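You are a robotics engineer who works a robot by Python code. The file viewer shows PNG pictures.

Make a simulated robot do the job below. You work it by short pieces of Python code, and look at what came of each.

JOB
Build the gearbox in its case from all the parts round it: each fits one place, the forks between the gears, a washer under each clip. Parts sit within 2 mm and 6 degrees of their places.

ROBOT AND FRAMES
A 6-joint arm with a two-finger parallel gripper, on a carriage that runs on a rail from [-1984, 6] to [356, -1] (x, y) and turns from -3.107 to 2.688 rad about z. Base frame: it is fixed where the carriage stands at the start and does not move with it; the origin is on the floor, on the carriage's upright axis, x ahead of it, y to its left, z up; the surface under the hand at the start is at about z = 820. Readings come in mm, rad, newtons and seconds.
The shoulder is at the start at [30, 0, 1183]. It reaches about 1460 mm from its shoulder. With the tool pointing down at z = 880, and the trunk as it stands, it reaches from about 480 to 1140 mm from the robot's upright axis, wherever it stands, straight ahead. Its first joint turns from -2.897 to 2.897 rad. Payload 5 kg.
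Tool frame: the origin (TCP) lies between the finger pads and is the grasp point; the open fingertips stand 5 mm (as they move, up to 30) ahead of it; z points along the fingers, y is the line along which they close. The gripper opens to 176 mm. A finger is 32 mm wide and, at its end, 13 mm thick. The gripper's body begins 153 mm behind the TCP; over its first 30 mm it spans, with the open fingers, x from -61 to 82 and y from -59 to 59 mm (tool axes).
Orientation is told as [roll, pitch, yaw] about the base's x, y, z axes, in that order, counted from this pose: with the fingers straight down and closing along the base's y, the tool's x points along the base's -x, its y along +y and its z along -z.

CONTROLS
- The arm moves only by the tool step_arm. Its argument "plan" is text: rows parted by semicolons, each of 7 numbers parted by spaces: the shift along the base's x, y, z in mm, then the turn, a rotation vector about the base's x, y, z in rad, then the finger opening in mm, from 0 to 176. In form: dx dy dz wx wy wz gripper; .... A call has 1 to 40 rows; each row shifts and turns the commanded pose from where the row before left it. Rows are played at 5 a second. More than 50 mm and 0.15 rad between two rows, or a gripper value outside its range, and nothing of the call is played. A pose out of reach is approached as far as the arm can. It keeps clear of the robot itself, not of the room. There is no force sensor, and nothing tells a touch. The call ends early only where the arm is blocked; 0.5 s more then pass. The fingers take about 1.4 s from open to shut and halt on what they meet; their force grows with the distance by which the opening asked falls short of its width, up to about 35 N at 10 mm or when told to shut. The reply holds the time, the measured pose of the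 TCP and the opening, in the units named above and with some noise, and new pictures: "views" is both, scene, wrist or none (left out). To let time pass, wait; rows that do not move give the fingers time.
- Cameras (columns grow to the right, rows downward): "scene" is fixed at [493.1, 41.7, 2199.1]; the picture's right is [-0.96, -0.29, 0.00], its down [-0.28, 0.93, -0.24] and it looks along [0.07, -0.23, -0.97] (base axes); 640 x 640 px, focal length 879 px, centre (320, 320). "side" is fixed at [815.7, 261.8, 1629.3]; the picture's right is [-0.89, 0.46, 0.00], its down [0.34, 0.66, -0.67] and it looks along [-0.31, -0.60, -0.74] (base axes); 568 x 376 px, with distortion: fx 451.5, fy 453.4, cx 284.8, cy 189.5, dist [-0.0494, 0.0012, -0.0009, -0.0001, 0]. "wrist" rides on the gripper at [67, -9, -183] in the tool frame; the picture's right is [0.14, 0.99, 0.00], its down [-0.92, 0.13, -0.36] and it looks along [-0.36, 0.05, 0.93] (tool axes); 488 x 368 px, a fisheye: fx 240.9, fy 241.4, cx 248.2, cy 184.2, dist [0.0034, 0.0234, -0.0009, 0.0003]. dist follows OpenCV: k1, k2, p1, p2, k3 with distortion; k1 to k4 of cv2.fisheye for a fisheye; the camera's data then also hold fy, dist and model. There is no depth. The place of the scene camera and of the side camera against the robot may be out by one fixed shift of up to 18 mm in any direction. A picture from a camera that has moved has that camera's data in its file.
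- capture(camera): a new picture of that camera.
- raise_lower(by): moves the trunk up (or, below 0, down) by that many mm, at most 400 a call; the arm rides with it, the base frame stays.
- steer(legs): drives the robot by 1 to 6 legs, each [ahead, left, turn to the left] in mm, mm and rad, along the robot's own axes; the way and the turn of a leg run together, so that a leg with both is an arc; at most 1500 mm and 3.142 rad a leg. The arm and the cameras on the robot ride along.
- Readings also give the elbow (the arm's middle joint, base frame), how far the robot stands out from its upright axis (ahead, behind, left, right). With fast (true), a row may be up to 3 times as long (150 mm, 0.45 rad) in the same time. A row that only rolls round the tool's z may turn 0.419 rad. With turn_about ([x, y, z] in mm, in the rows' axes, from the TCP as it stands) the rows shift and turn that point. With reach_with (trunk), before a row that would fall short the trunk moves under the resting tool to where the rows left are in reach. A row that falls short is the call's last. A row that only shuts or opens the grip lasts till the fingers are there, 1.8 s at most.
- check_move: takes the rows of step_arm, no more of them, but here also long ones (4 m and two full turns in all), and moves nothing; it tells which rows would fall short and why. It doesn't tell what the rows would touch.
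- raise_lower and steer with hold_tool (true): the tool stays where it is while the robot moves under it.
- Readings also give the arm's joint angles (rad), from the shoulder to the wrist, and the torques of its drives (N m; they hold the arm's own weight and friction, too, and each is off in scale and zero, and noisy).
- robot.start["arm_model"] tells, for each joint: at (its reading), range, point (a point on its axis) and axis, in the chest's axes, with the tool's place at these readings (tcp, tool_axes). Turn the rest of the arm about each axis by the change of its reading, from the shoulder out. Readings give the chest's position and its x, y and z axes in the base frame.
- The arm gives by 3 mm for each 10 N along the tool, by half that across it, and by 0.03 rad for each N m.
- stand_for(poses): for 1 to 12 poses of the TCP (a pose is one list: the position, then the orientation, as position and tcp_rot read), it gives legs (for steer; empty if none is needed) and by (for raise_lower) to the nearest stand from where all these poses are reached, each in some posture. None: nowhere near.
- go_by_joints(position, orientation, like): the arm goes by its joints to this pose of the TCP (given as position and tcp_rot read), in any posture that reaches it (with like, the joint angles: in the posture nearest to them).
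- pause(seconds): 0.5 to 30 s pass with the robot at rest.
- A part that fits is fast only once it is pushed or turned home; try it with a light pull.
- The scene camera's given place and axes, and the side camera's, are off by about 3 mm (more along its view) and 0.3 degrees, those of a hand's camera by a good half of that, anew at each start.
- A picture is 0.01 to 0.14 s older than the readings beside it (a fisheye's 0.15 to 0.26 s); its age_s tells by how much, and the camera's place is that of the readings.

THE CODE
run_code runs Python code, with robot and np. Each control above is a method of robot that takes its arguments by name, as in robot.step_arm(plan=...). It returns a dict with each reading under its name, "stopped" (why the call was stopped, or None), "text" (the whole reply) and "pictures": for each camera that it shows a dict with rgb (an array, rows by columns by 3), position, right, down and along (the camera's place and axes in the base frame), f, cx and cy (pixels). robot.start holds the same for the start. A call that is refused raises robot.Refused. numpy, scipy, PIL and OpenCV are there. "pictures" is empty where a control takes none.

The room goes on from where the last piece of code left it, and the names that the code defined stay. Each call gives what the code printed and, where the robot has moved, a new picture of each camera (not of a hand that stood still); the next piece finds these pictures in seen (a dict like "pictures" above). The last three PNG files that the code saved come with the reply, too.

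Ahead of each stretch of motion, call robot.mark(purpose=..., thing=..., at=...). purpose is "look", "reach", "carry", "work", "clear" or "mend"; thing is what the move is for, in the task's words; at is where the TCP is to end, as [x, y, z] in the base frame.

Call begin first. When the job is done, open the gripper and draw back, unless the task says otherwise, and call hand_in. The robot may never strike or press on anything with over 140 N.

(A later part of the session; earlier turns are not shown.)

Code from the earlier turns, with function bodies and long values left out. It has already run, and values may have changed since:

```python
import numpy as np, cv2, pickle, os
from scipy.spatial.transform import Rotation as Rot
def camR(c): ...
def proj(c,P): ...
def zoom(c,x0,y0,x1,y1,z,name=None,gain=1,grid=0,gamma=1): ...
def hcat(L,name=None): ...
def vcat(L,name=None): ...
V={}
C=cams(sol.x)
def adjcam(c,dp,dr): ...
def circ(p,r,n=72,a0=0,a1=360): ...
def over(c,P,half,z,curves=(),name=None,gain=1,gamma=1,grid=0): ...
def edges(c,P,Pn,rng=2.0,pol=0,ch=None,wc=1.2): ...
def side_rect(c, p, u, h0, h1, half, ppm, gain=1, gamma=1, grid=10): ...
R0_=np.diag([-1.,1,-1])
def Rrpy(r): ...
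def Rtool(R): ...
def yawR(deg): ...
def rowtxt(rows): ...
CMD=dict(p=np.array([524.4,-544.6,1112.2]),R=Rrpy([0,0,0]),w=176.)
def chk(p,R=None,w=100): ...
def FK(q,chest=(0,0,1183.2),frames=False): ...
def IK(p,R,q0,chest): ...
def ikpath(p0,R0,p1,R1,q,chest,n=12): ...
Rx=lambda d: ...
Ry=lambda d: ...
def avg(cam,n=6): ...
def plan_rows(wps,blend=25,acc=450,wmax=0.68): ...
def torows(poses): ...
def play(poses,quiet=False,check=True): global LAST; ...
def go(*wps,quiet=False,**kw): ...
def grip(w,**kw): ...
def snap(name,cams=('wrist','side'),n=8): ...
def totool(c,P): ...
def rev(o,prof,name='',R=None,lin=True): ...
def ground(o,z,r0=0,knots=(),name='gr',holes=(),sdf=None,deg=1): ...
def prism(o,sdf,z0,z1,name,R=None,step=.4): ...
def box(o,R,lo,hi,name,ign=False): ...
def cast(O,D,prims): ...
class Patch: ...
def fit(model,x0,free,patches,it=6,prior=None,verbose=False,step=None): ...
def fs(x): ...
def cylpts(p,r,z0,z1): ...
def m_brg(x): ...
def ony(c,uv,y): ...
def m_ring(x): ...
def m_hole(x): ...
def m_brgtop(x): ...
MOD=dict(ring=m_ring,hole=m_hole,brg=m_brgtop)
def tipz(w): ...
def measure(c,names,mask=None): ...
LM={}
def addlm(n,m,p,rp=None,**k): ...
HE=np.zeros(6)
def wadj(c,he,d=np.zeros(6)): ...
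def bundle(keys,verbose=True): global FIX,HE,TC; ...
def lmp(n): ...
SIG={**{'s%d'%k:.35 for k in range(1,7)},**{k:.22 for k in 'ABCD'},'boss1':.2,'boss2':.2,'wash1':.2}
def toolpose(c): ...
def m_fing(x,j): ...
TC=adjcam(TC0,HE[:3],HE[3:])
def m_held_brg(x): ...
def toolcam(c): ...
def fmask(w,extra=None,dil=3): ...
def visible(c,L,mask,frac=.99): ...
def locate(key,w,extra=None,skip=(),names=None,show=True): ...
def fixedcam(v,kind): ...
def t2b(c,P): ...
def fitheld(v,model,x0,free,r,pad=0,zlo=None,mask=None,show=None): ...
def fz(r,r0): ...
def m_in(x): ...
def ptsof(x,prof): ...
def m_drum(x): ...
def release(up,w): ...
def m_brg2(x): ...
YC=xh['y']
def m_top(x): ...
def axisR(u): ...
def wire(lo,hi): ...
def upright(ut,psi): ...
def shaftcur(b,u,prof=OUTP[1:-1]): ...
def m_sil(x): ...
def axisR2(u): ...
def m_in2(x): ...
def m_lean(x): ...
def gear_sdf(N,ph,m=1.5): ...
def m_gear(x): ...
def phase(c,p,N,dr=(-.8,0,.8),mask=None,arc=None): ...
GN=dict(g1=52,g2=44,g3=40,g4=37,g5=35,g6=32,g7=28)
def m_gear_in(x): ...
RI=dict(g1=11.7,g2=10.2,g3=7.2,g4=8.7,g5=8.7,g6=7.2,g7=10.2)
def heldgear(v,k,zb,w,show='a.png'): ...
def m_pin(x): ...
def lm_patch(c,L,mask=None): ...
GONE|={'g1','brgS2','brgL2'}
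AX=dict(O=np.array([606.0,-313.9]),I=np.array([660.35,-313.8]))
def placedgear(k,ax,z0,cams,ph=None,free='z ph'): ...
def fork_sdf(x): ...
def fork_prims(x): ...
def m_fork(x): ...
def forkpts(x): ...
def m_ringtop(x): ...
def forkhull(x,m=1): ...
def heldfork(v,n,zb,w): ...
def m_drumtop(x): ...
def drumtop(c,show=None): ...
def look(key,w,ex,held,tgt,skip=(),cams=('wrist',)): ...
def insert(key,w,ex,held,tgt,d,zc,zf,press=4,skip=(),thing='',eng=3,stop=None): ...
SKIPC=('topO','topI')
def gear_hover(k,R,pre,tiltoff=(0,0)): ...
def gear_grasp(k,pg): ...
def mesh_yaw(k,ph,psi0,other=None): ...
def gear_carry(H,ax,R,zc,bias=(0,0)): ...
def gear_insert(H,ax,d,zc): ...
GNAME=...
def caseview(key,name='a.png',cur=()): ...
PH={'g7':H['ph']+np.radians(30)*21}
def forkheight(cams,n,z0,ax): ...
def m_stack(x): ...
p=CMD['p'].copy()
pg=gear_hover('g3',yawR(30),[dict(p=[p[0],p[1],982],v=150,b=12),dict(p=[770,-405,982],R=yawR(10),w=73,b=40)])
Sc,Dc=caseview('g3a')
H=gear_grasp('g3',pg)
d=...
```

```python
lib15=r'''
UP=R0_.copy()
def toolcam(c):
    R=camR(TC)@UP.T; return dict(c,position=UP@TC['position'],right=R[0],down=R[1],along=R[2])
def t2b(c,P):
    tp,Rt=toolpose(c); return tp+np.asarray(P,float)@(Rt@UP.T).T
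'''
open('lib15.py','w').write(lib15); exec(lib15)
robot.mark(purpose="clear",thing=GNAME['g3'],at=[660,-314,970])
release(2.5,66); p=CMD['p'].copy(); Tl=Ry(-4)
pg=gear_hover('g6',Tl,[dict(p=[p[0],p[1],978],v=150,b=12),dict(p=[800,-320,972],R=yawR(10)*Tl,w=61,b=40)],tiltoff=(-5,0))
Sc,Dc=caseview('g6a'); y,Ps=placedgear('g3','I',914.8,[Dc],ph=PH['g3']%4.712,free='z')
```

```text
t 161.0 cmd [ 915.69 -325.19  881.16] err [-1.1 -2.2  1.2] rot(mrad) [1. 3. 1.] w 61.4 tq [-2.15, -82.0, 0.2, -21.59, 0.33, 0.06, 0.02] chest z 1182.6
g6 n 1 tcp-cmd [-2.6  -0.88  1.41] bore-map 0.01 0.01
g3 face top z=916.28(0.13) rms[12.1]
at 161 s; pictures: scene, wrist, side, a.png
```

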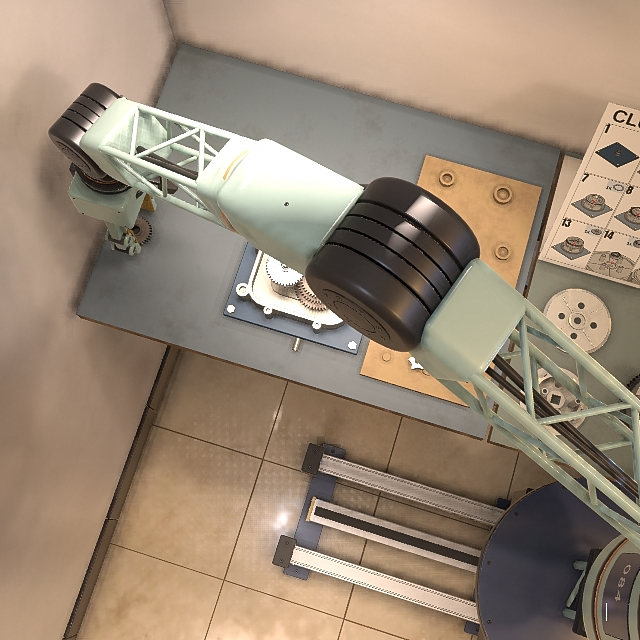

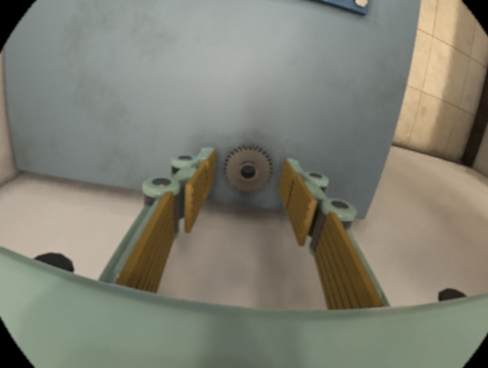

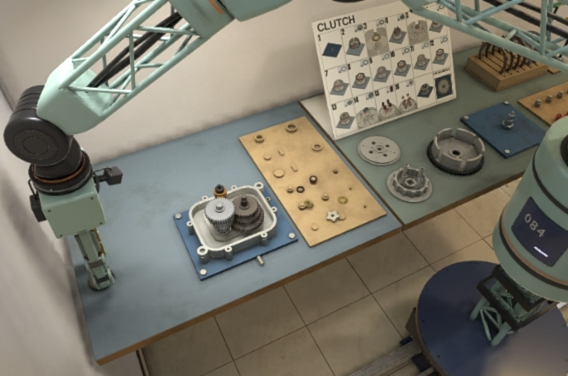

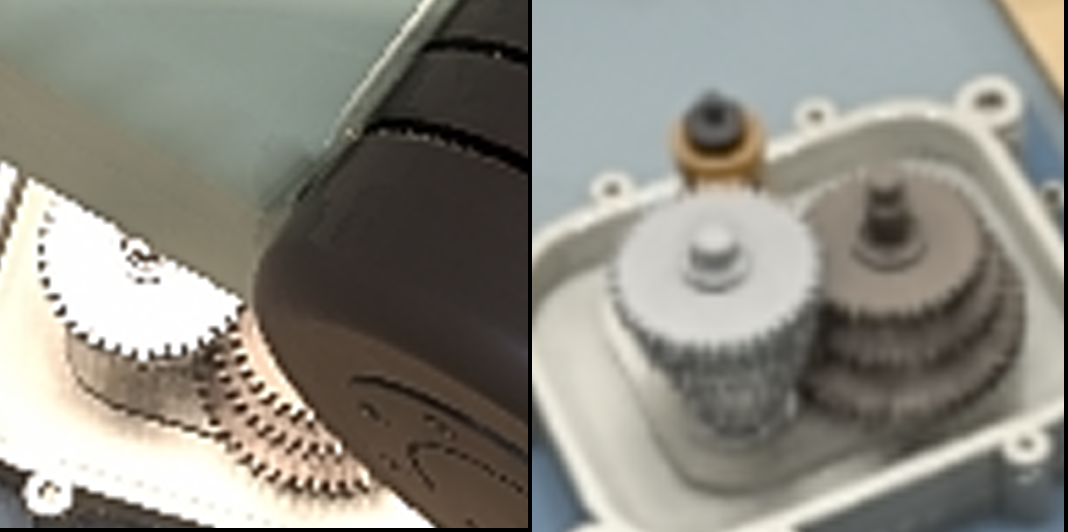

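```python
UP=Tl.as_matrix()@R0_
def heldgear(v,k,zb,w,show=None,x0=7):
    N=GN[k]; tc=toolcam(v); m=fmask(w,dil=1)
    xb=fitheld(v,m_hole,dict(x=x0,y=YC,z=zb,ri=RI[k],d=14),'x y ri',RI[k]+1.7); print('bore',fs(xb))
    x=dict(x=xb['x'],y=xb['y'],z=zb,hh=3.5,t=10.3,ri=xb['ri'],rh=RI[k]+3,N=N)
    P=Patch(tc,cylpts([x['x'],x['y'],0],N*.75+1.5,zb-13,zb-3.5),pad=1,mask=m); sc=[]
    for ph in np.arange(8)*4.712/8: P.solve(m_gear_in(dict(x,ph=ph)),first=True); sc.append(P.sig)
    x['ph']=np.argmin(sc)*4.712/8; x=fit(m_gear_in,x,'x y ph',[P]); print('gear',fs(x)); return xb,x
N=32; go(dict(p=pg-[.6,0,0],v=80)); r=grip(36); w=r['width']
v,=snap('g6b',('wrist',)); tp=toolpose(wadj(v,HE))[0]; ez=(tp[2]-CMD['p'][2]+r['position'][2]-CMD['p'][2]+1)/3
zb=833.9-CMD['p'][2]-ez; print(zb); xb,xh=heldgear(v,'g6',zb,w); GONE.add('g6')
H=dict(k='g6',w=w,ex=cylpts([-5,0,0],27,18,34),held=np.array([(xb['x']+xh['x'])/2,(xb['y']+xh['y'])/2,zb-13.8]),ph=xh['ph'])
psi=mesh_yaw('g6',H['ph'],-3,(40,PH['g3'])); print(psi,H['held'])
R=yawR(psi)*Tl; p=np.r_[AX['O'],933]-yawR(psi).apply(H['held'])+[1.2,0,0]; p0=CMD['p'].copy()
robot.mark(purpose="carry",thing=GNAME['g6'],at=[p[0],p[1],p[2]-29])
go(dict(p=[p0[0]-4,p0[1],905],v=150,b=25),dict(p=[730,-318,980],R=R,b=30),dict(p=[p[0],p[1],980],b=7),dict(p=p,v=60),quiet=True)
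c,d=look('g6c',w,H['ex'],H['held'],AX['O'],SKIPC)
y,Ps=placedgear('g3','I',914.8,[c],ph=PH['g3']%4.712,free='x y ph'); print(PH['g3']%4.712)
```

```text
t 161.9 cmd [ 919.65 -324.31  852.38] err [ 0.6 -1.2  0.3] rot(mrad) [1. 5. 1.] w 61.4 tq [-3.89, -83.45, 0.9, -21.85, -0.18, -0.1, -0.18] chest z 1182.6
t 162.6 cmd [ 919.65 -324.31  852.38] err [ 0.5 -1.2  0.4] rot(mrad) [1. 5. 1.] w 46.2 tq [-3.2, -83.92, -0.89, -21.11, 0.22, -0.02, 0.12] chest z 1182.6
-18.618993134542546
bore x=5.83(0.06) y=0.70(0.05) ri=7.27(0.04) rms[2.3]
gear x=5.96(0.03) y=0.59(0.04) ph=3.60(0.05) rms[3.7]
2.6239850341099 [  5.89   0.64 -32.42]
g6c n 9 offset [-1.43  1.86] z 933.95 | tcp-cmd [-2.66  1.86  0.94]
g3 face top x=659.37(0.14) y=-313.39(0.12) ph=1.84(0.14) rms[17.9]
2.3670878534897
at 166 s; pictures: scene, wrist, side
```

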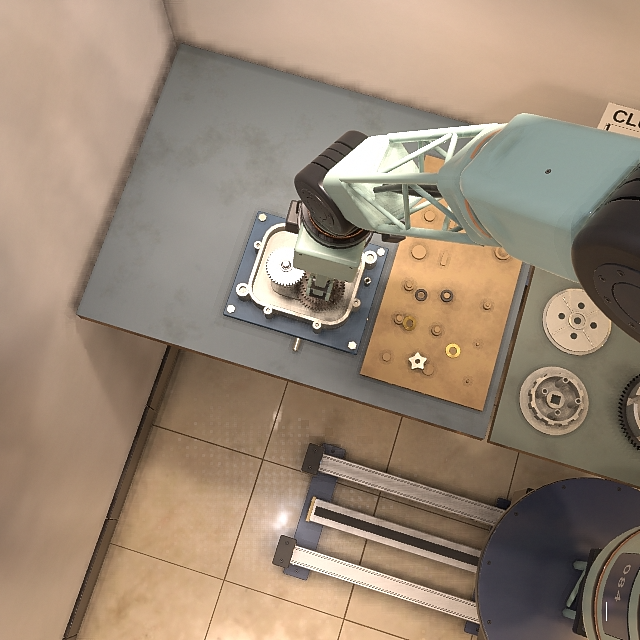

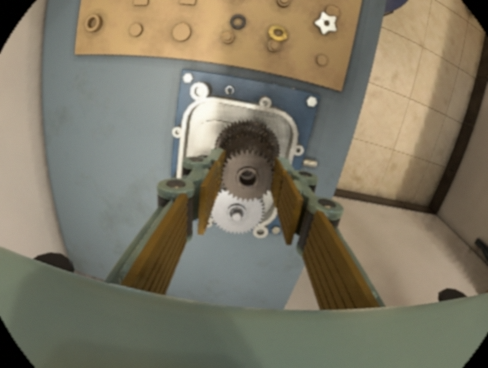

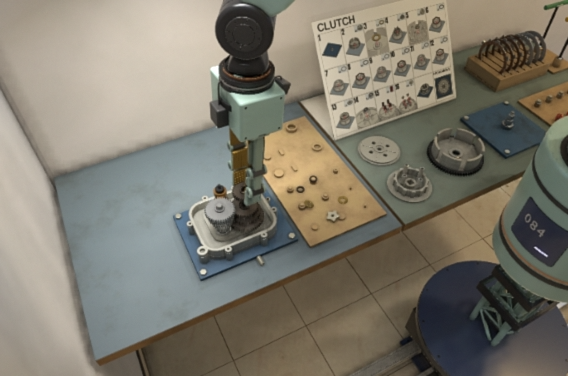

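```python
c,d,ok=gear_insert(H,'O',d,918.9)
```

```text
g6d n 9 offset [ 1.42 -1.42] z 920.45 | tcp-cmd [-1.21  0.39 -0.  ]
g6e_a n 9 offset [ 1.07 -1.17] z 920.18 | tcp-cmd [-0.24 -0.73  0.21]
force on entry -1.9 z reading -0.5
force at end 8.3 [-4.48, -54.45, 1.07, -7.6, 0.26, 1.31, -0.16]
g6e_b n 10 offset [-0.24  0.6 ] z 903.68 | tcp-cmd [-0.53  0.    2.98]
at 169 s; pictures: scene, wrist, side
```

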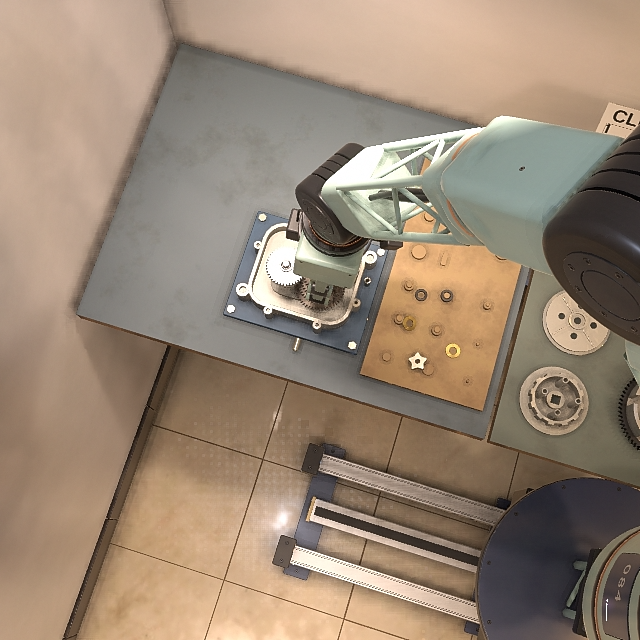

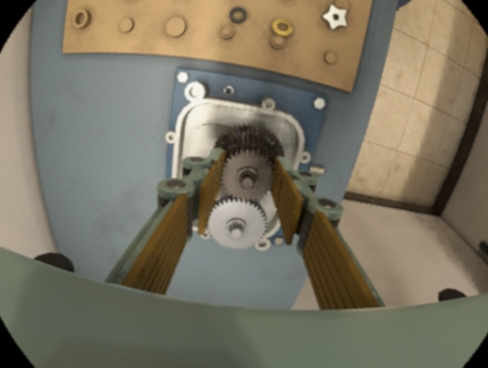

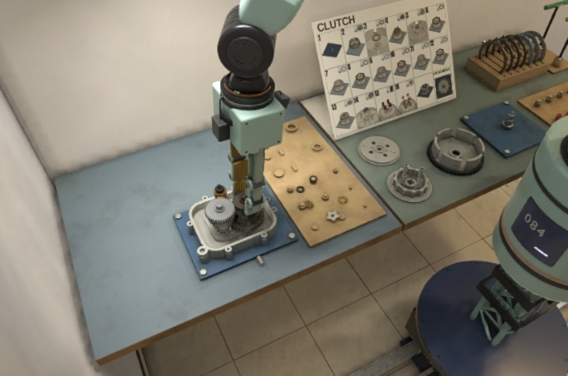

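```python
UP=R0_.copy()
ks=['wrist_fL1','wrist_bS1','wrist_bL3']
rows=[]
for P in([455,-305,831],[430,-358,833],[377,-281,828],[420,-246,832]):
    rows.append(hcat([over(C[k],P,26,5.6,gamma=.8) for k in ks]+[over(V['wrist_out2']|{a:wadj(V['wrist_out2'],HE)[a] for a in('position','right','down','along')},np.array(P)-[0,0,3],18,8.1,gamma=.7)]))
vcat(rows,'a.png')
```

```text
at 169 s; pictures: a.png
```

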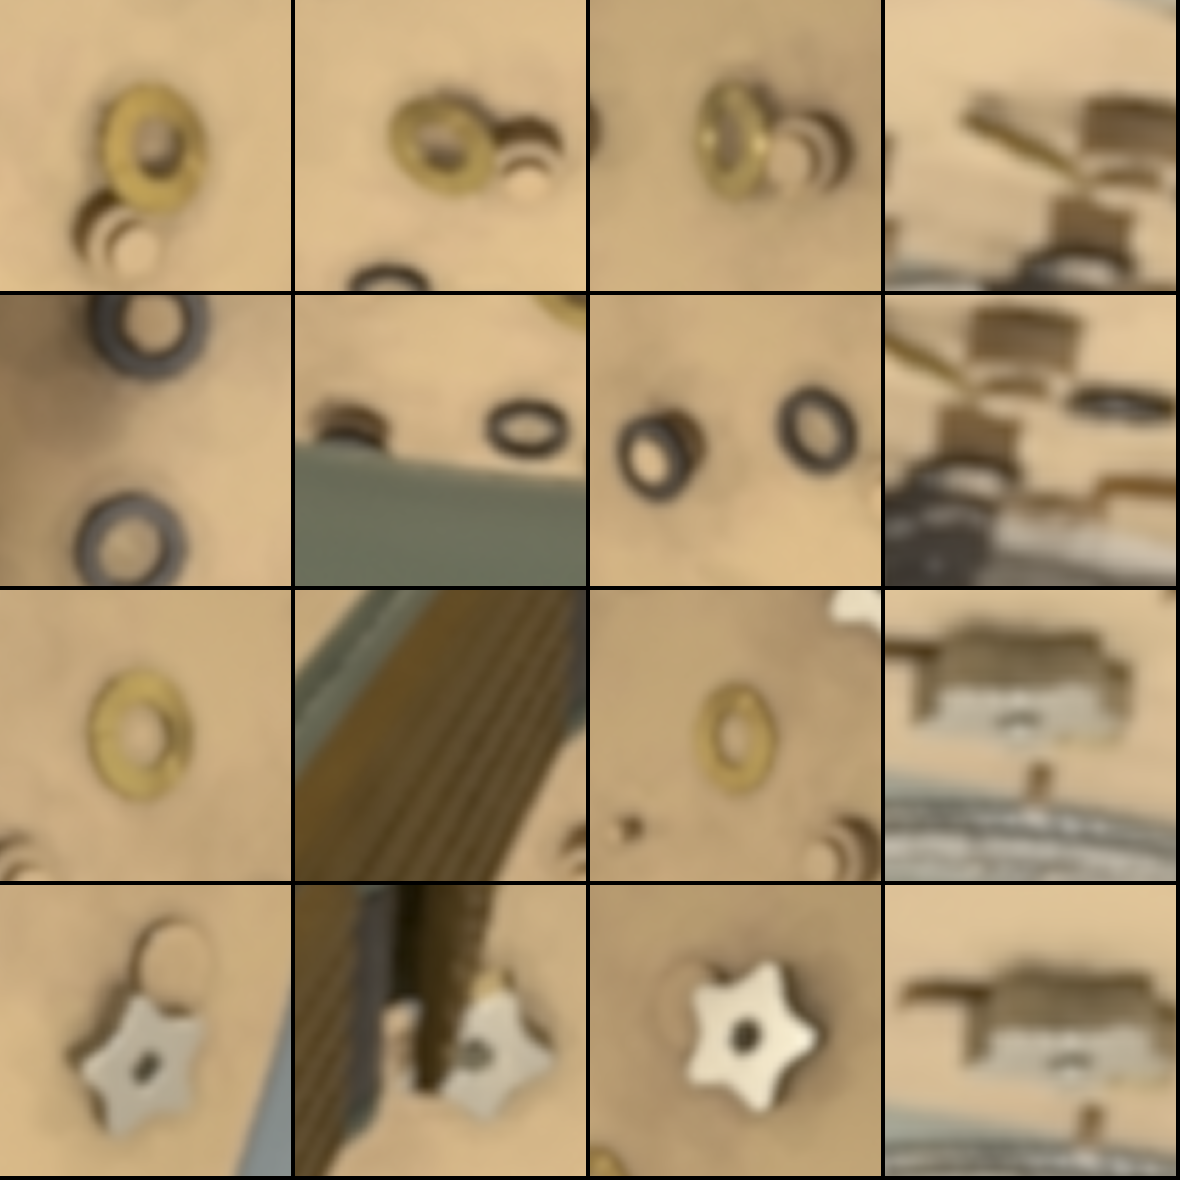

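```python
def nR(x): return Rot.from_rotvec([x.get('tx',0)/10,x.get('ty',0)/10,0]).as_matrix()
def ringprims(x,n='w'): return rev([x['x'],x['y'],x['z']],[(x['ri'],-x['h']),(x['ri'],0),(x['ro'],0),(x['ro'],-x['h'])],n,R=nR(x))
ZB=827.4
def pegprims(x): return rev([x['px'],x['py'],ZB],[(0,x['ph2']),(x['pr2'],x['ph2']),(x['pr2'],x['ph1']),(x['pr1'],x['ph1']),(x['pr1'],0)],'peg')
def m_flat(x): return ringprims(x)+ground([x['x'],x['y']],x['z']-x['h'],0,[(x['ro'],3)])
def m_onpeg(x): return ringprims(x)+pegprims(x)+ground([x['x'],x['y']],ZB,0,[(0,10)])+[]
def vis(p,r,ks):
    out=[]
    for k in ks:
        c=C[k]; m=V[k].get('mask'); u=np.round(proj(c,circ(p,r,13))).astype(int); H_,W_=c['rgb'].shape[:2]
        if u.min()<8 or (u[:,0]>W_-8).any() or (u[:,1]>H_-8).any(): continue
        if m is not None and not m[u[:,1],u[:,0]].all(): continue
        out.append(k)
    return out
ks=['scene0','side0','wrist_bL0','wrist_bL1','wrist_bL2','wrist_bL3','wrist_bS0','wrist_bS1','wrist_in0','wrist_in1','wrist_fL0','wrist_fL1','wrist_dr0','wrist_dr1','wrist_fS0']
SM={}
for n,x,mod,free in(('wash1',dict(x=377,y=-281.5,z=828.9,h=1.5,ri=5.6,ro=12),m_flat,'x y z ri ro'),('clip1',dict(x=449.4,y=-354.9,z=829.4,h=2,ri=5.3,ro=10.3),m_flat,'x y z ri ro h'),
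   ('wash2',dict(x=455,y=-304.5,z=832.5,h=1.5,ri=5.6,ro=12,tx=0,ty=-3.4,px=471.5,py=-304,pr1=8,pr2=4.5,ph1=8,ph2=13),m_onpeg,'x y z ri ro tx ty px py pr1 pr2 ph1 ph2'),
   ('clip2',dict(x=410.3,y=-363.5,z=839.5,h=2,ri=5.3,ro=10.3,px=410.3,py=-363.5,pr1=7.5,pr2=4.5,ph1=10,ph2=14),m_onpeg,'x y z ri ro px py pr1 pr2 ph2')):
    p=[x['x'],x['y'],x['z']]; kk=vis(p,x['ro'],ks)[:9]; pts=cylpts(p,x['ro'],ZB,x['z'])
    if n=='wash2': pts=np.r_[pts,cylpts([471.5,-304],8,ZB,838)]
    Ps=[Patch(C[k],pts,pad=2,mask=V[k].get('mask')) for k in kk]; x=fit(mod,x,free,Ps,it=7); SM[n]=x; print(n,len(kk),fs(x))
    if n=='wash2': hcat([P.show(4) for P in Ps[2:5]],'a.png')
def star_sdf(x):
    ro,ri,an=x['ro'],x['rv'],x['an']/14; A=np.array([ro,0.]); B=ri*np.array([np.cos(np.pi/5),np.sin(np.pi/5)]); t=(B-A)/np.linalg.norm(B-A); n=np.array([t[1],-t[0]])
    def f(a,b):
        r=np.hypot(a,b); th=np.abs((np.arctan2(b,a)-an+np.pi/5)%(2*np.pi/5)-np.pi/5)
        return np.maximum((r*np.cos(th)-ro)*n[0]+r*np.sin(th)*n[1],x['ri']-r)
    return f
def m_star(x):
    o=np.array([x['x'],x['y'],x['z']]); return prism(o,star_sdf(x),-x['h'],0,'s')+rev(o,[(0,-x['h']+.1),(x['ri']-.05,-x['h']+.1),(x['ri']-.05,0)],'hole')+ground(o,x['z']-x['h'],0,[(10,5)])
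x=dict(x=426.3,y=-247.3,z=836.5,h=9,ro=16.5,rv=10,ri=3.8,an=0); kk=vis([426.3,-247.3,836.5],16,ks)
Ps=[Patch(C[k],cylpts([426.3,-247.3],16,ZB,836.5),pad=2) for k in kk]; sc=[]
for a in np.arange(0,72,6): Ps[0].solve(m_star(dict(x,an=np.radians(a)*14)),first=True); sc.append(Ps[0].sig)
x['an']=np.radians(np.argmin(sc)*6)*14; x=fit(m_star,x,'x y z h ro rv ri an',Ps,it=7); SM['star']=x; print('star',len(kk),fs(x),np.degrees(x['an']/14)); hcat([P.show(4) for P in Ps[2:4]],'b.png')
```

```text
wash1 9 x=376.87(0.04) y=-281.87(0.03) z=828.44(0.05) ri=5.90(0.05) ro=11.78(0.03) rms[18.0, 4.5, 4.9, 4.1, 2.9, 3.6, 4.4, 3.5, 4.9]
clip1 9 x=449.23(0.02) y=-354.87(0.03) z=829.48(0.05) ri=5.85(0.04) ro=9.73(0.02) h=2.75(0.12) rms[22.3, 7.0, 8.5, 4.6, 4.8, 5.7, 4.0, 3.3, 3.4]
wash2 9 x=455.07(0.04) y=-303.67(0.04) z=832.37(0.06) ri=4.90(0.06) ro=12.32(0.04) tx=-0.93(0.05) ty=-3.71(0.06) px=472.19(0.03) py=-305.45(0.02) pr1=8.38(0.03) pr2=4.96(0.05) ph1=8.76(0.08) ph2=11.09(0.15) rms[14.1, 7.0, 7.5, 5.1, 5.0, 12.3, 6.9, 5.5, 5.4]
clip2 9 x=410.01(0.03) y=-363.13(0.03) z=839.20(0.06) ri=6.11(0.09) ro=9.81(0.03) px=409.81(0.04) py=-363.30(0.05) pr1=8.15(0.05) pr2=4.74(0.05) ph2=12.30(0.13) rms[13.6, 4.6, 4.9, 5.1, 4.5, 3.3, 3.8, 3.6, 4.1]
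star 11 x=426.07(0.03) y=-247.22(0.03) z=835.91(0.05) h=6.71(0.13) ro=16.23(0.05) rv=10.27(0.04) ri=3.72(0.05) an=-0.87(0.03) rms[22.7, 11.1, 18.8, 10.9, 11.1, 8.5, 8.4, 10.7, 9.6, 8.8, 8.8] -3.549457041137418
at 169 s; pictures: a.png, b.png
```

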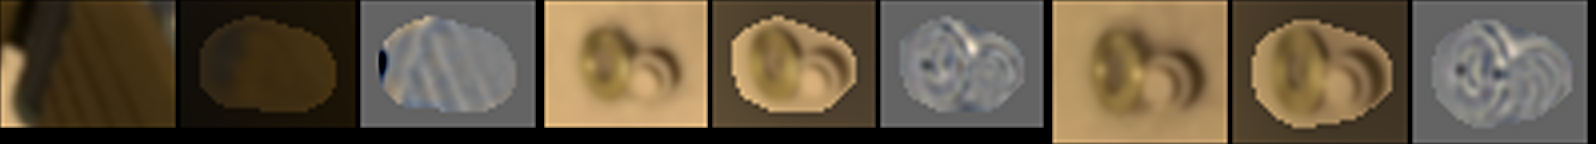

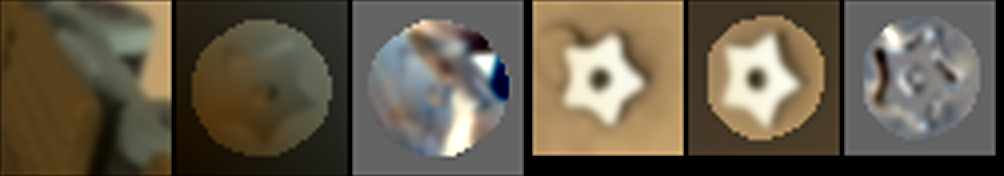

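```python
robot.mark(purpose="clear",thing=GNAME['g6'],at=[598,-314,965])
release(2.8,54); p=CMD['p'].copy()
for n in('wash1','clip1'): LM[n]['x'].update({k:SM[n][k] for k in('x','y','z','ri','ro','h')})
SIG.update(wash1=.15,clip1=.12)
LM['star']=dict(m='star',x={k:v for k,v in SM['star'].items() if k[0]!='_'}); MOD['star']=m_star
LM['clip2']=dict(m='clip2',x={k:v for k,v in SM['clip2'].items() if k[0]!='_'}); MOD['clip2']=lambda x:m_onpeg(dict(x,px=x['x']-.2,py=x['y']-.17))
_lp2=lm_patch
def lm_patch(c,L,mask=None):
    x=L['x']
    if L['m'] in('star','clip2'): return Patch(c,cylpts([x['x'],x['y']],x['ro'],ZB,x['z']),pad=2,mask=mask)
    return _lp2(c,L,mask)
robot.mark(purpose="reach",thing="first washer",at=[377,-282.5,856])
go(dict(p=p+[0,0,28],v=120,b=12),dict(p=[520,-300,962],R=yawR(0),w=33,b=35),dict(p=[377.5,-282.4,910],b=25),dict(p=[377.5,-282.4,868],v=90))
snap('w1a',('wrist','side','scene')); c=locate('wrist_w1a',33,skip=SKIPC)
print('washer - tcp',lmp('wash1')-toolpose(c)[0])
Sc,Dc=caseview('w1a'); y,Ps=placedgear('g6','O',914.8,[Sc,Dc],free='x y z ph'); y,Ps=placedgear('g3','I',914.8,[Sc,Dc],free='x y z ph')
```

```text
t 172.7 cmd [ 377.5 -282.4  868. ] err [-0.5  0.5 -0.9] rot(mrad) [-0.  1.  4.] w 32.5 tq [-3.93, -53.48, 1.92, -5.11, -0.12, 0.2, 0.09] chest z 1182.6
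wrist_w1a resid wash1(-0.0,-0.0) sock2(-0.2,-0.1) D(0.4,0.1)
  tcp-cmd seen [-1.55  1.67 -1.55] rot [0.9 1.7 4.2]  read [-0.5  0.5 -0.9]  campose [-1.45  0.69 -1.04]
washer - tcp [  0.92  -1.13 -38.01]
g6 face top x=606.22(0.05) y=-313.51(0.07) z=915.29(0.18) ph=0.00(0.04) rms[28.5, 13.5]
g3 face top x=660.16(0.04) y=-314.37(0.04) z=914.82(0.07) ph=-2.29(0.03) rms[26.2, 11.3]
at 173 s; pictures: scene, wrist, side, a.png
```

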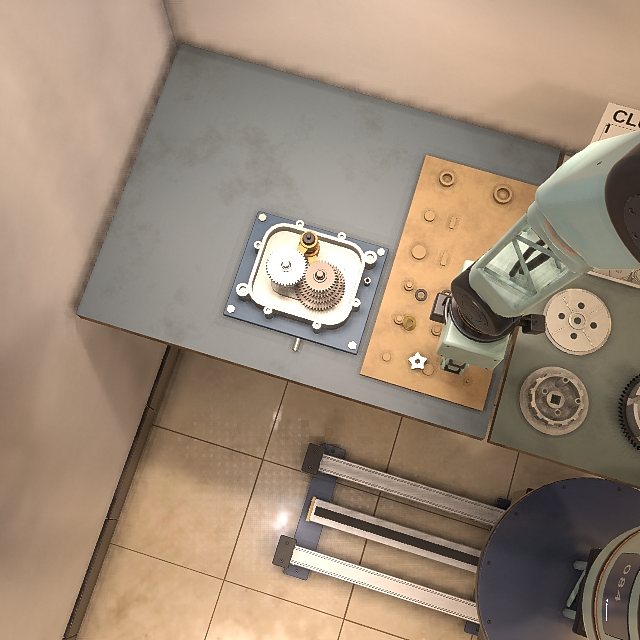

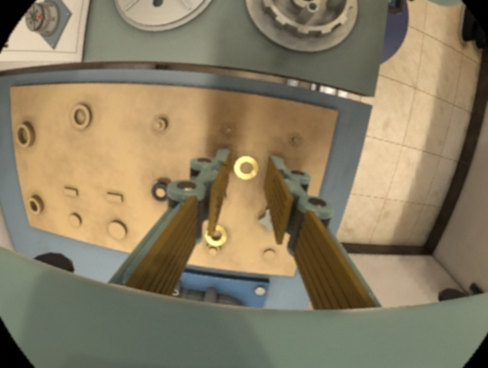

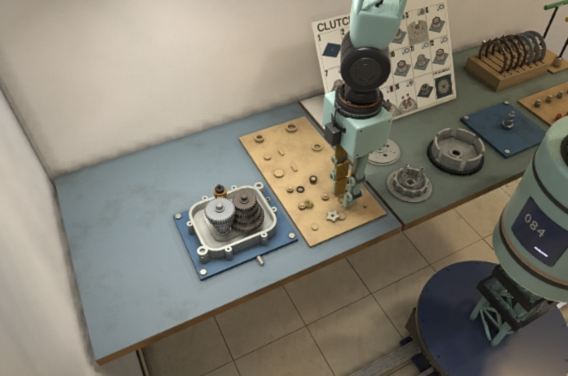

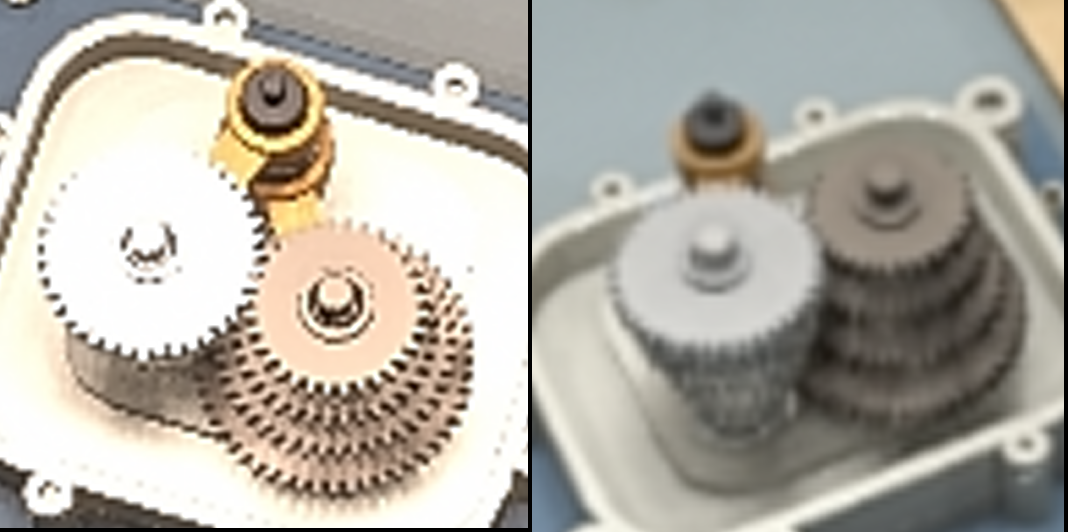

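```python
def touch(p,r0,n=3,fmin=3.0,step=1.3,dirn=(0,0,-1)):
    r=go(dict(p=np.array(p)-np.array(dirn)*3,v=50),dict(p=p,v=14),quiet=True)
    for i in range(n):
        f=fz(r,r0); print('z cmd',round(CMD['p'][2],1),'read',r['position'][2],'force',round(f,1))
        if f>fmin or i==n-1: break
        r=go(dict(p=CMD['p']+np.array(dirn)*step,v=12),quiet=True)
    return r
r0=LAST; r=touch([CMD['p'][0]+.9,CMD['p'][1]-1.6,856.2],r0)
r=grip(14); w=r['width']
W1,D_=snap('w1b'); c=locate('wrist_w1b',w,cylpts([0,0,0],13,27,31),skip=SKIPC+('wash1',)); print(toolpose(c)[0])
hcat([zoom(W1,215,140,285,210,8),over(fixedcam(D_,'side'),[377,-282,835],20,14,gamma=.8)],'a.png')
```

```text
z cmd 856.2 read 857.2 force 11.3
t 174.5 cmd [ 378.4 -284.   856.2] err [-0.7  0.   1.3] rot(mrad) [2. 2. 2.] w 13.1 tq [-3.72, -49.12, 1.21, -5.18, -0.59, 0.05, 0.46] chest z 1182.6
wrist_w1b resid D(0.5,0.1) clip2(-0.0,-0.0)
  tcp-cmd seen [-2.51  1.1   1.2 ] rot [2.7 3.9 2.5]  read [-0.7  0.   1.3]  campose [-1.72  0.15  1.77]
[ 375.89 -282.9   857.4 ]
at 175 s; pictures: scene, wrist, side, a.png
```

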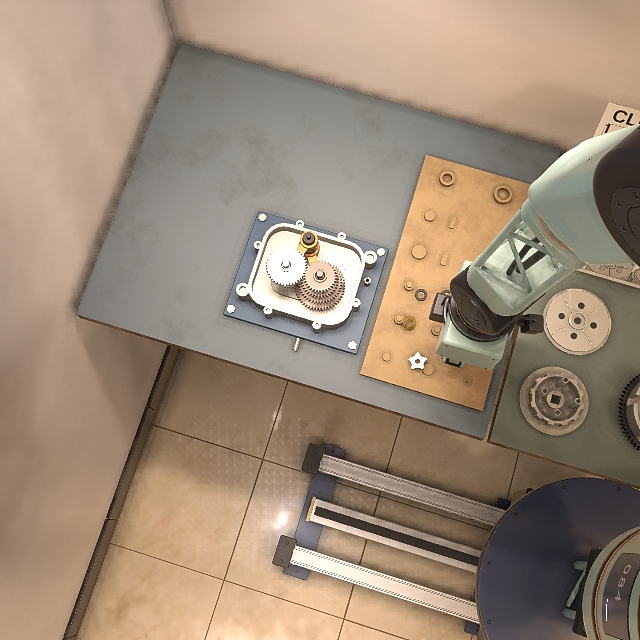

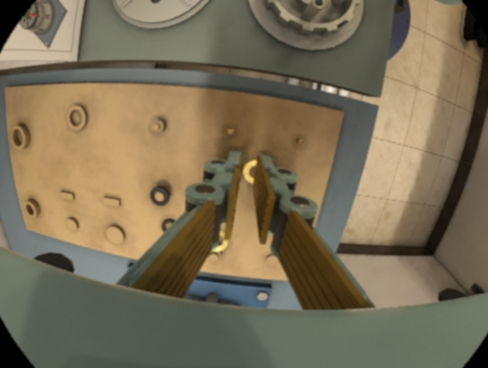

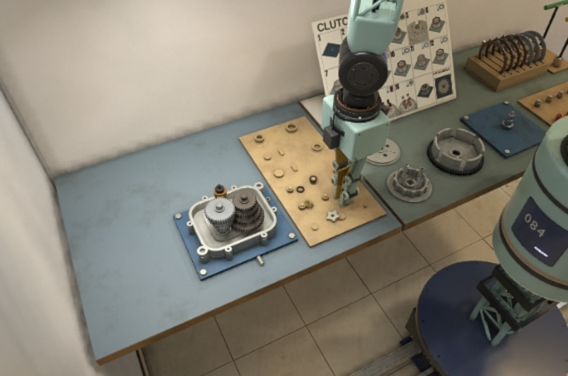

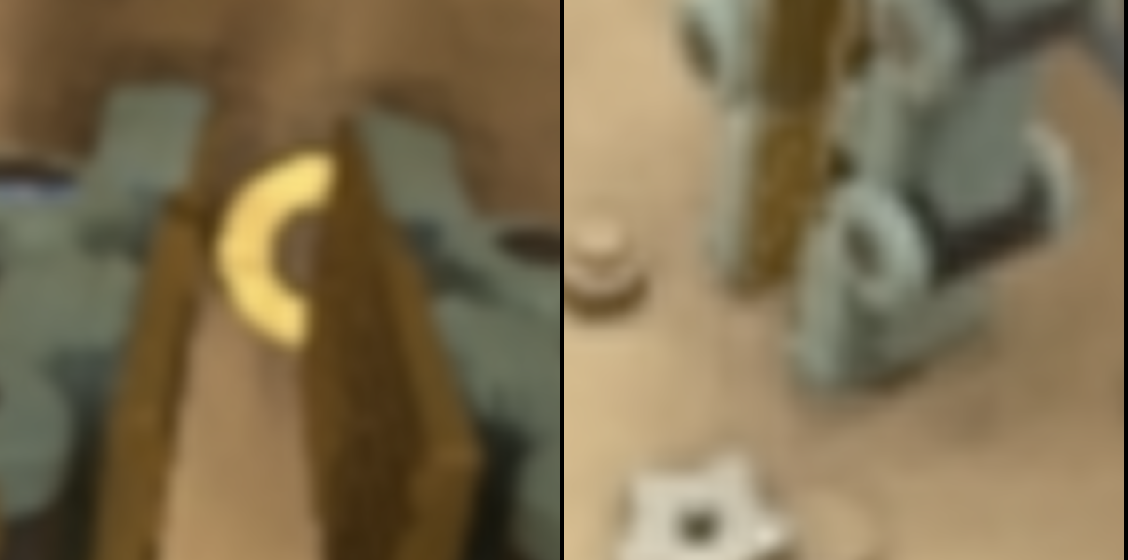

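```python
robot.mark(purpose="mend",thing="first washer",at=[378.4,-278.5,856])
p=CMD['p'].copy()
play([(p+[0,0,4],CMD['R'],14.),(p+[0.5,3,6],CMD['R'],31.),(p+[.8,5,6],CMD['R'],31.),(p+[.8,5,6],CMD['R'],31.)])
W_,=snap('w1c',('wrist',)); c=locate('wrist_w1c',31,skip=SKIPC+('wash1',))
x=dict(LM['wash1']['x'],y=-276.5)
for k in range(2): P=Patch(c,circ([x['x'],x['y'],x['z']],12,24),pad=2,mask=fmask(31,dil=1)); x=fit(m_flat,x,'x y ri ro',[P])
print(fs(x),np.array([x['x'],x['y'],x['z']])-toolpose(c)[0]); LM['wash1']['x'].update(x=x['x'],y=x['y'])
zoom(W_,210,138,290,210,9,'a.png')
```

```text
t 175.5 cmd [ 379.2 -279.   862.2] err [-0.5  1.  -0.4] rot(mrad) [2. 2. 2.] w 30.9 tq [-2.43, -52.3, -1.19, -5.8, -0.24, 0.11, -0.14] chest z 1182.6
wrist_w1c resid D(0.0,0.0)
  tcp-cmd seen [-0.98 -0.26 -1.89] rot [2.9 1.5 1. ]  read [-0.5  1.  -0.4]  campose [-0.98  0.05 -1.87]
x=377.77(0.05) y=-274.35(0.05) ri=6.19(0.06) ro=11.69(0.06) rms[6.4] [ -0.46   4.91 -31.86]
at 175 s; pictures: scene, wrist, side, a.png
```

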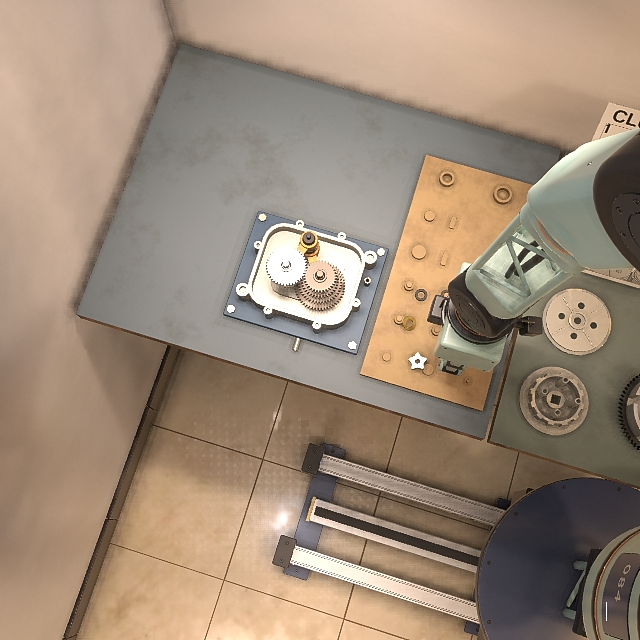

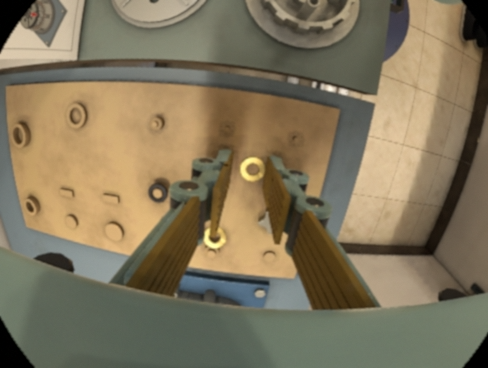

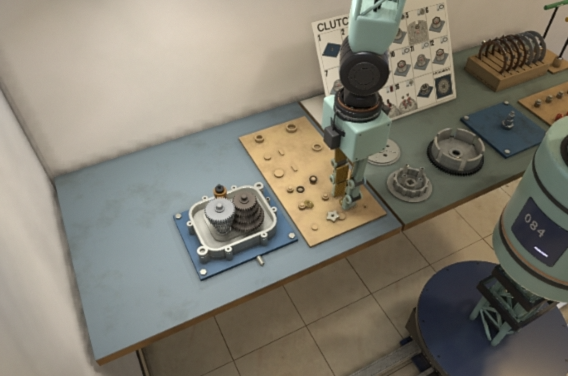

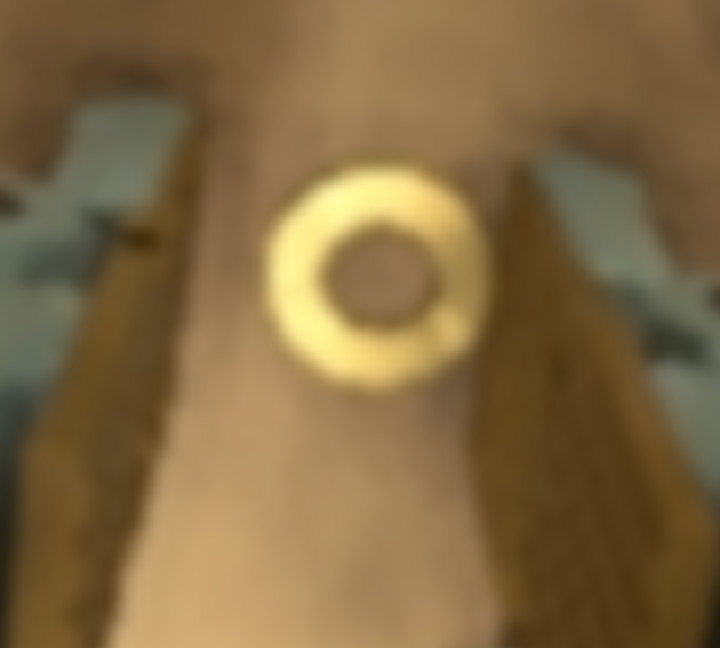

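```python
r0=LAST; p=CMD['p']+[-2,4.3,0]
r=go(dict(p=p-[0,0,.5],v=25,b=1),dict(p=[p[0],p[1],857.3],v=14)); print('force',fz(r,r0))
r=grip(22); w=r['width']; print('force',fz(r,r0))
W1,=snap('w1d',('wrist',)); c=locate('wrist_w1d',w,cylpts([0,0,0],13,27,31),skip=SKIPC+('wash1',))
zoom(W1,210,138,290,210,9,'a.png')
```

```text
t 176.3 cmd [ 377.2 -274.7  857.3] err [-0.4 -1.1  0.4] rot(mrad) [2. 2. 2.] w 30.9 tq [-3.99, -52.36, 0.35, -4.72, -0.41, 0.51, 0.2] chest z 1182.6
force 0.17142245429848543
t 177.4 cmd [ 377.2 -274.7  857.3] err [-1.  -1.2  1. ] rot(mrad) [3. 1. 3.] w 21.5 tq [-3.68, -51.4, -1.04, -4.47, 0.38, 0.1, 0.06] chest z 1182.6
force 2.056412479434101
wrist_w1d resid D(1.1,-0.1) clip2(-0.1,0.1)
  tcp-cmd seen [-1.79  0.47  0.  ] rot [1.6 2.2 1. ]  read [-1.  -1.2  1. ]  campose [-1.7   0.74  0.15]
at 177 s; pictures: scene, wrist, side, a.png
```

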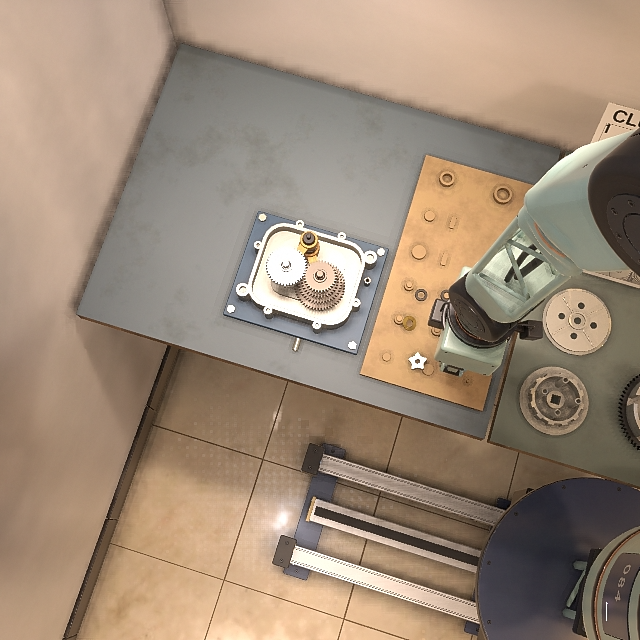

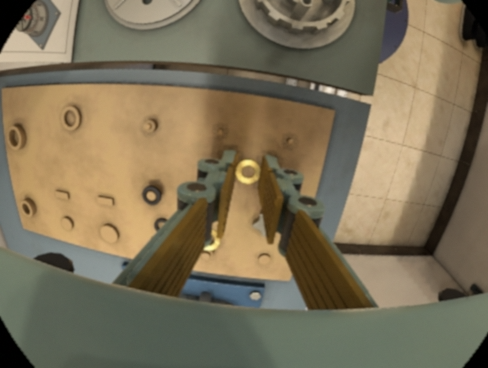

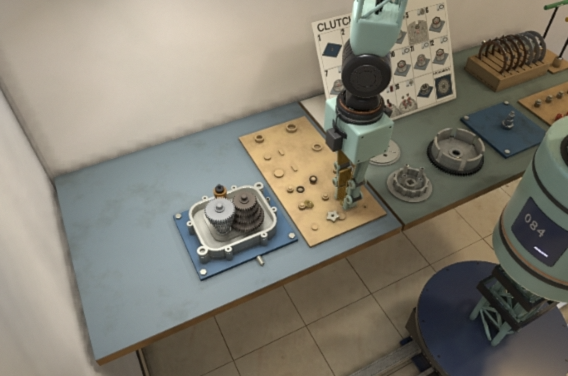

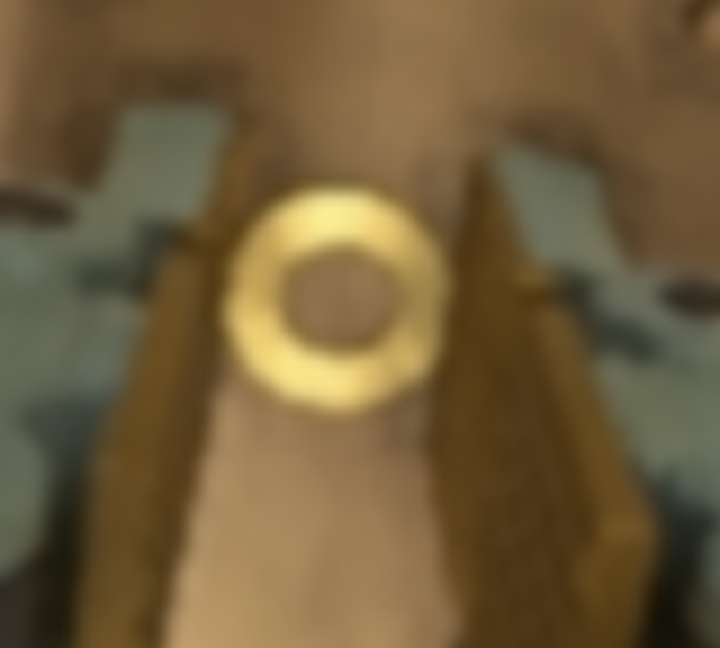

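```python
robot.mark(purpose="carry",thing="first washer",at=[606,-314,949])
def m_thin(x):
    o=[x['x'],x['y'],x['z']]; L=rev(o,[(x['ri'],-x['h']),(x['ri'],0),(x['ro'],0),(x['ro'],-x['h'])],'w',R=nR(x))
    for s in(-1,1):
        ys=sorted([YC+s*x['hw'],YC+s*30]); L+=box([0,0,0],None,[-16,ys[0],-29.7],[16,ys[1],40],'f%d'%s)
    return L+ground(o,x['z']-x['h']-.5,0,[(x['ro'],3)],deg=2)
def heldthin(v,x0,free='x y ri ro hw',show=None):
    x=fitheld(v,m_thin,x0,free,x0['ro'],pad=2,show=show); print('held',fs(x)); return x
xw=heldthin(W1,dict(x=2,y=YC,z=-28.6,h=1.5,ri=6.1,ro=11.8,hw=11.3))
go(dict(p=CMD['p']+[0,0,14],v=40))
W_,=snap('w1e',('wrist',)); x=heldthin(W_,xw); zoom(W_,210,138,290,210,7,'a.png')
```

```text
held x=1.37(0.04) y=0.76(0.05) ri=6.11(0.05) ro=11.68(0.04) hw=11.12(0.08) rms[4.5]
t 178.4 cmd [ 377.2 -274.7  871.3] err [-0.2 -0.1 -0.7] rot(mrad) [1. 1. 3.] w 21.5 tq [-4.09, -53.13, 0.73, -3.59, -0.06, 0.53, 0.11] chest z 1182.6
held x=0.87(0.12) y=0.10(0.11) ri=7.08(0.13) ro=10.81(0.13) hw=9.85(0.14) rms[14.6]
at 178 s; pictures: scene, wrist, side, a.png
```

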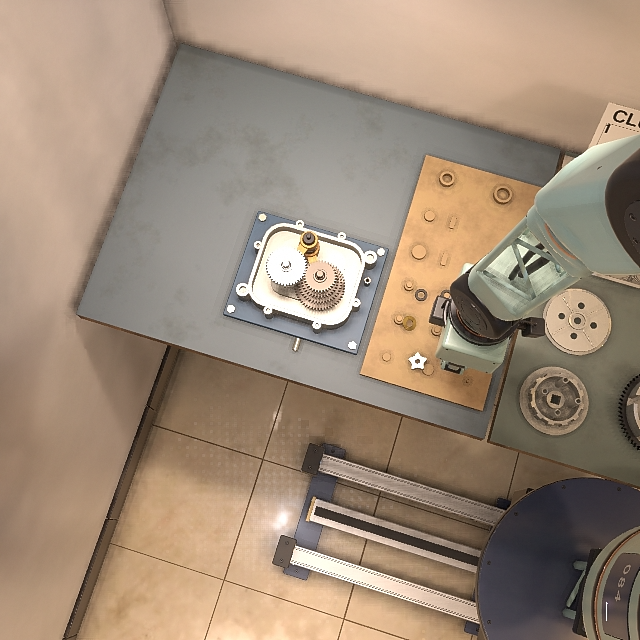

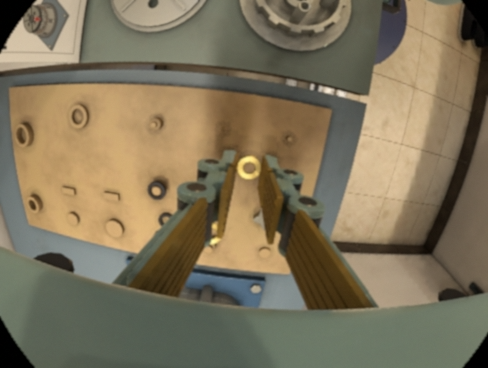

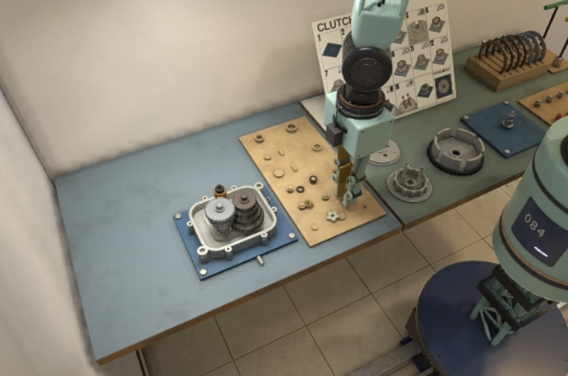

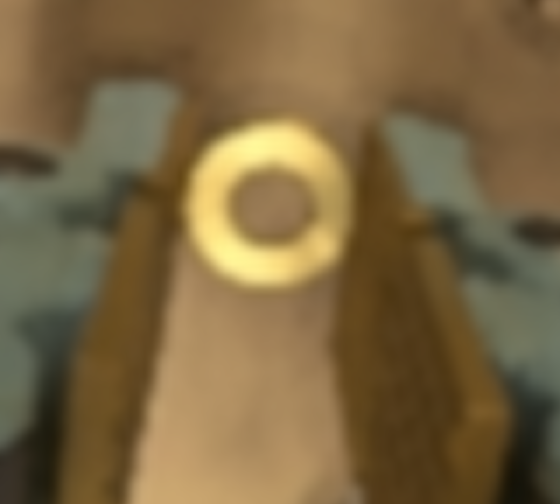

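```python
robot.mark(purpose="mend",thing="first washer",at=[377.2,-274.7,856])
c=locate('wrist_w1e',21.5,skip=SKIPC+('wash1',))
x=dict(LM['wash1']['x'])
for k in range(2): P=Patch(c,circ([x['x'],x['y'],x['z']],12,24),pad=2,mask=fmask(21.5,dil=1)); x=fit(m_flat,x,'x y',[P])
dd=np.array([x['x'],x['y'],x['z']])-toolpose(c)[0]; print(fs(x),dd)
r0=LAST; p=CMD['p']+[0,dd[1]-.7,0]
go(dict(p=p-[0,0,7],v=25,w=29),dict(p=[p[0],p[1],859],v=25),dict(p=[p[0],p[1],855.2],v=12)); print('force',fz(LAST,r0))
r=grip(21); w=r['width']; print('force',fz(r,r0))
W1,=snap('w1f',('wrist',)); c=locate('wrist_w1f',w,cylpts([0,0,0],13,27,31),skip=SKIPC+('wash1',))
xw=heldthin(W1,dict(x=2,y=YC,z=-28.,h=1.5,ri=6.1,ro=11.8,hw=11.3))
zoom(W1,210,138,290,210,7,'a.png')
```

```text
wrist_w1e resid sock2(-0.2,-0.5) D(0.3,0.0) clip2(0.0,0.0)
  tcp-cmd seen [-1.61 -0.61 -1.61] rot [2.4 3.1 2.8]  read [-0.2 -0.1 -0.7]  campose [-0.92 -1.1  -0.9 ]
x=376.84(0.05) y=-273.40(0.06) rms[8.5] [  1.25   1.91 -41.25]
t 179.6 cmd [ 377.2  -273.49  855.2 ] err [-0.9  0.8  2.2] rot(mrad) [-1.  1.  2.] w 29.0 tq [-3.54, -48.69, -1.28, -1.79, 0.29, 0.11, -0.07] chest z 1182.7
force 8.89515192149333
t 180.2 cmd [ 377.2  -273.49  855.2 ] err [-0.3  0.8  1.9] rot(mrad) [1. 1. 2.] w 21.8 tq [-2.36, -46.78, -1.16, -2.94, -0.11, 0.48, 0.41] chest z 1182.7
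force 12.183636091058508
wrist_w1f resid D(0.2,-0.4) clip2(-0.0,0.1)
  tcp-cmd seen [-0.62  0.78  1.3 ] rot [2.1 1.3 2.2]  read [-0.3   0.79  1.9 ]  campose [-0.45  0.8   0.93]
held x=0.59(0.03) y=1.09(0.05) ri=6.02(0.04) ro=11.64(0.04) hw=11.30(0.13) rms[4.3]
at 180 s; pictures: scene, wrist, side, a.png
```

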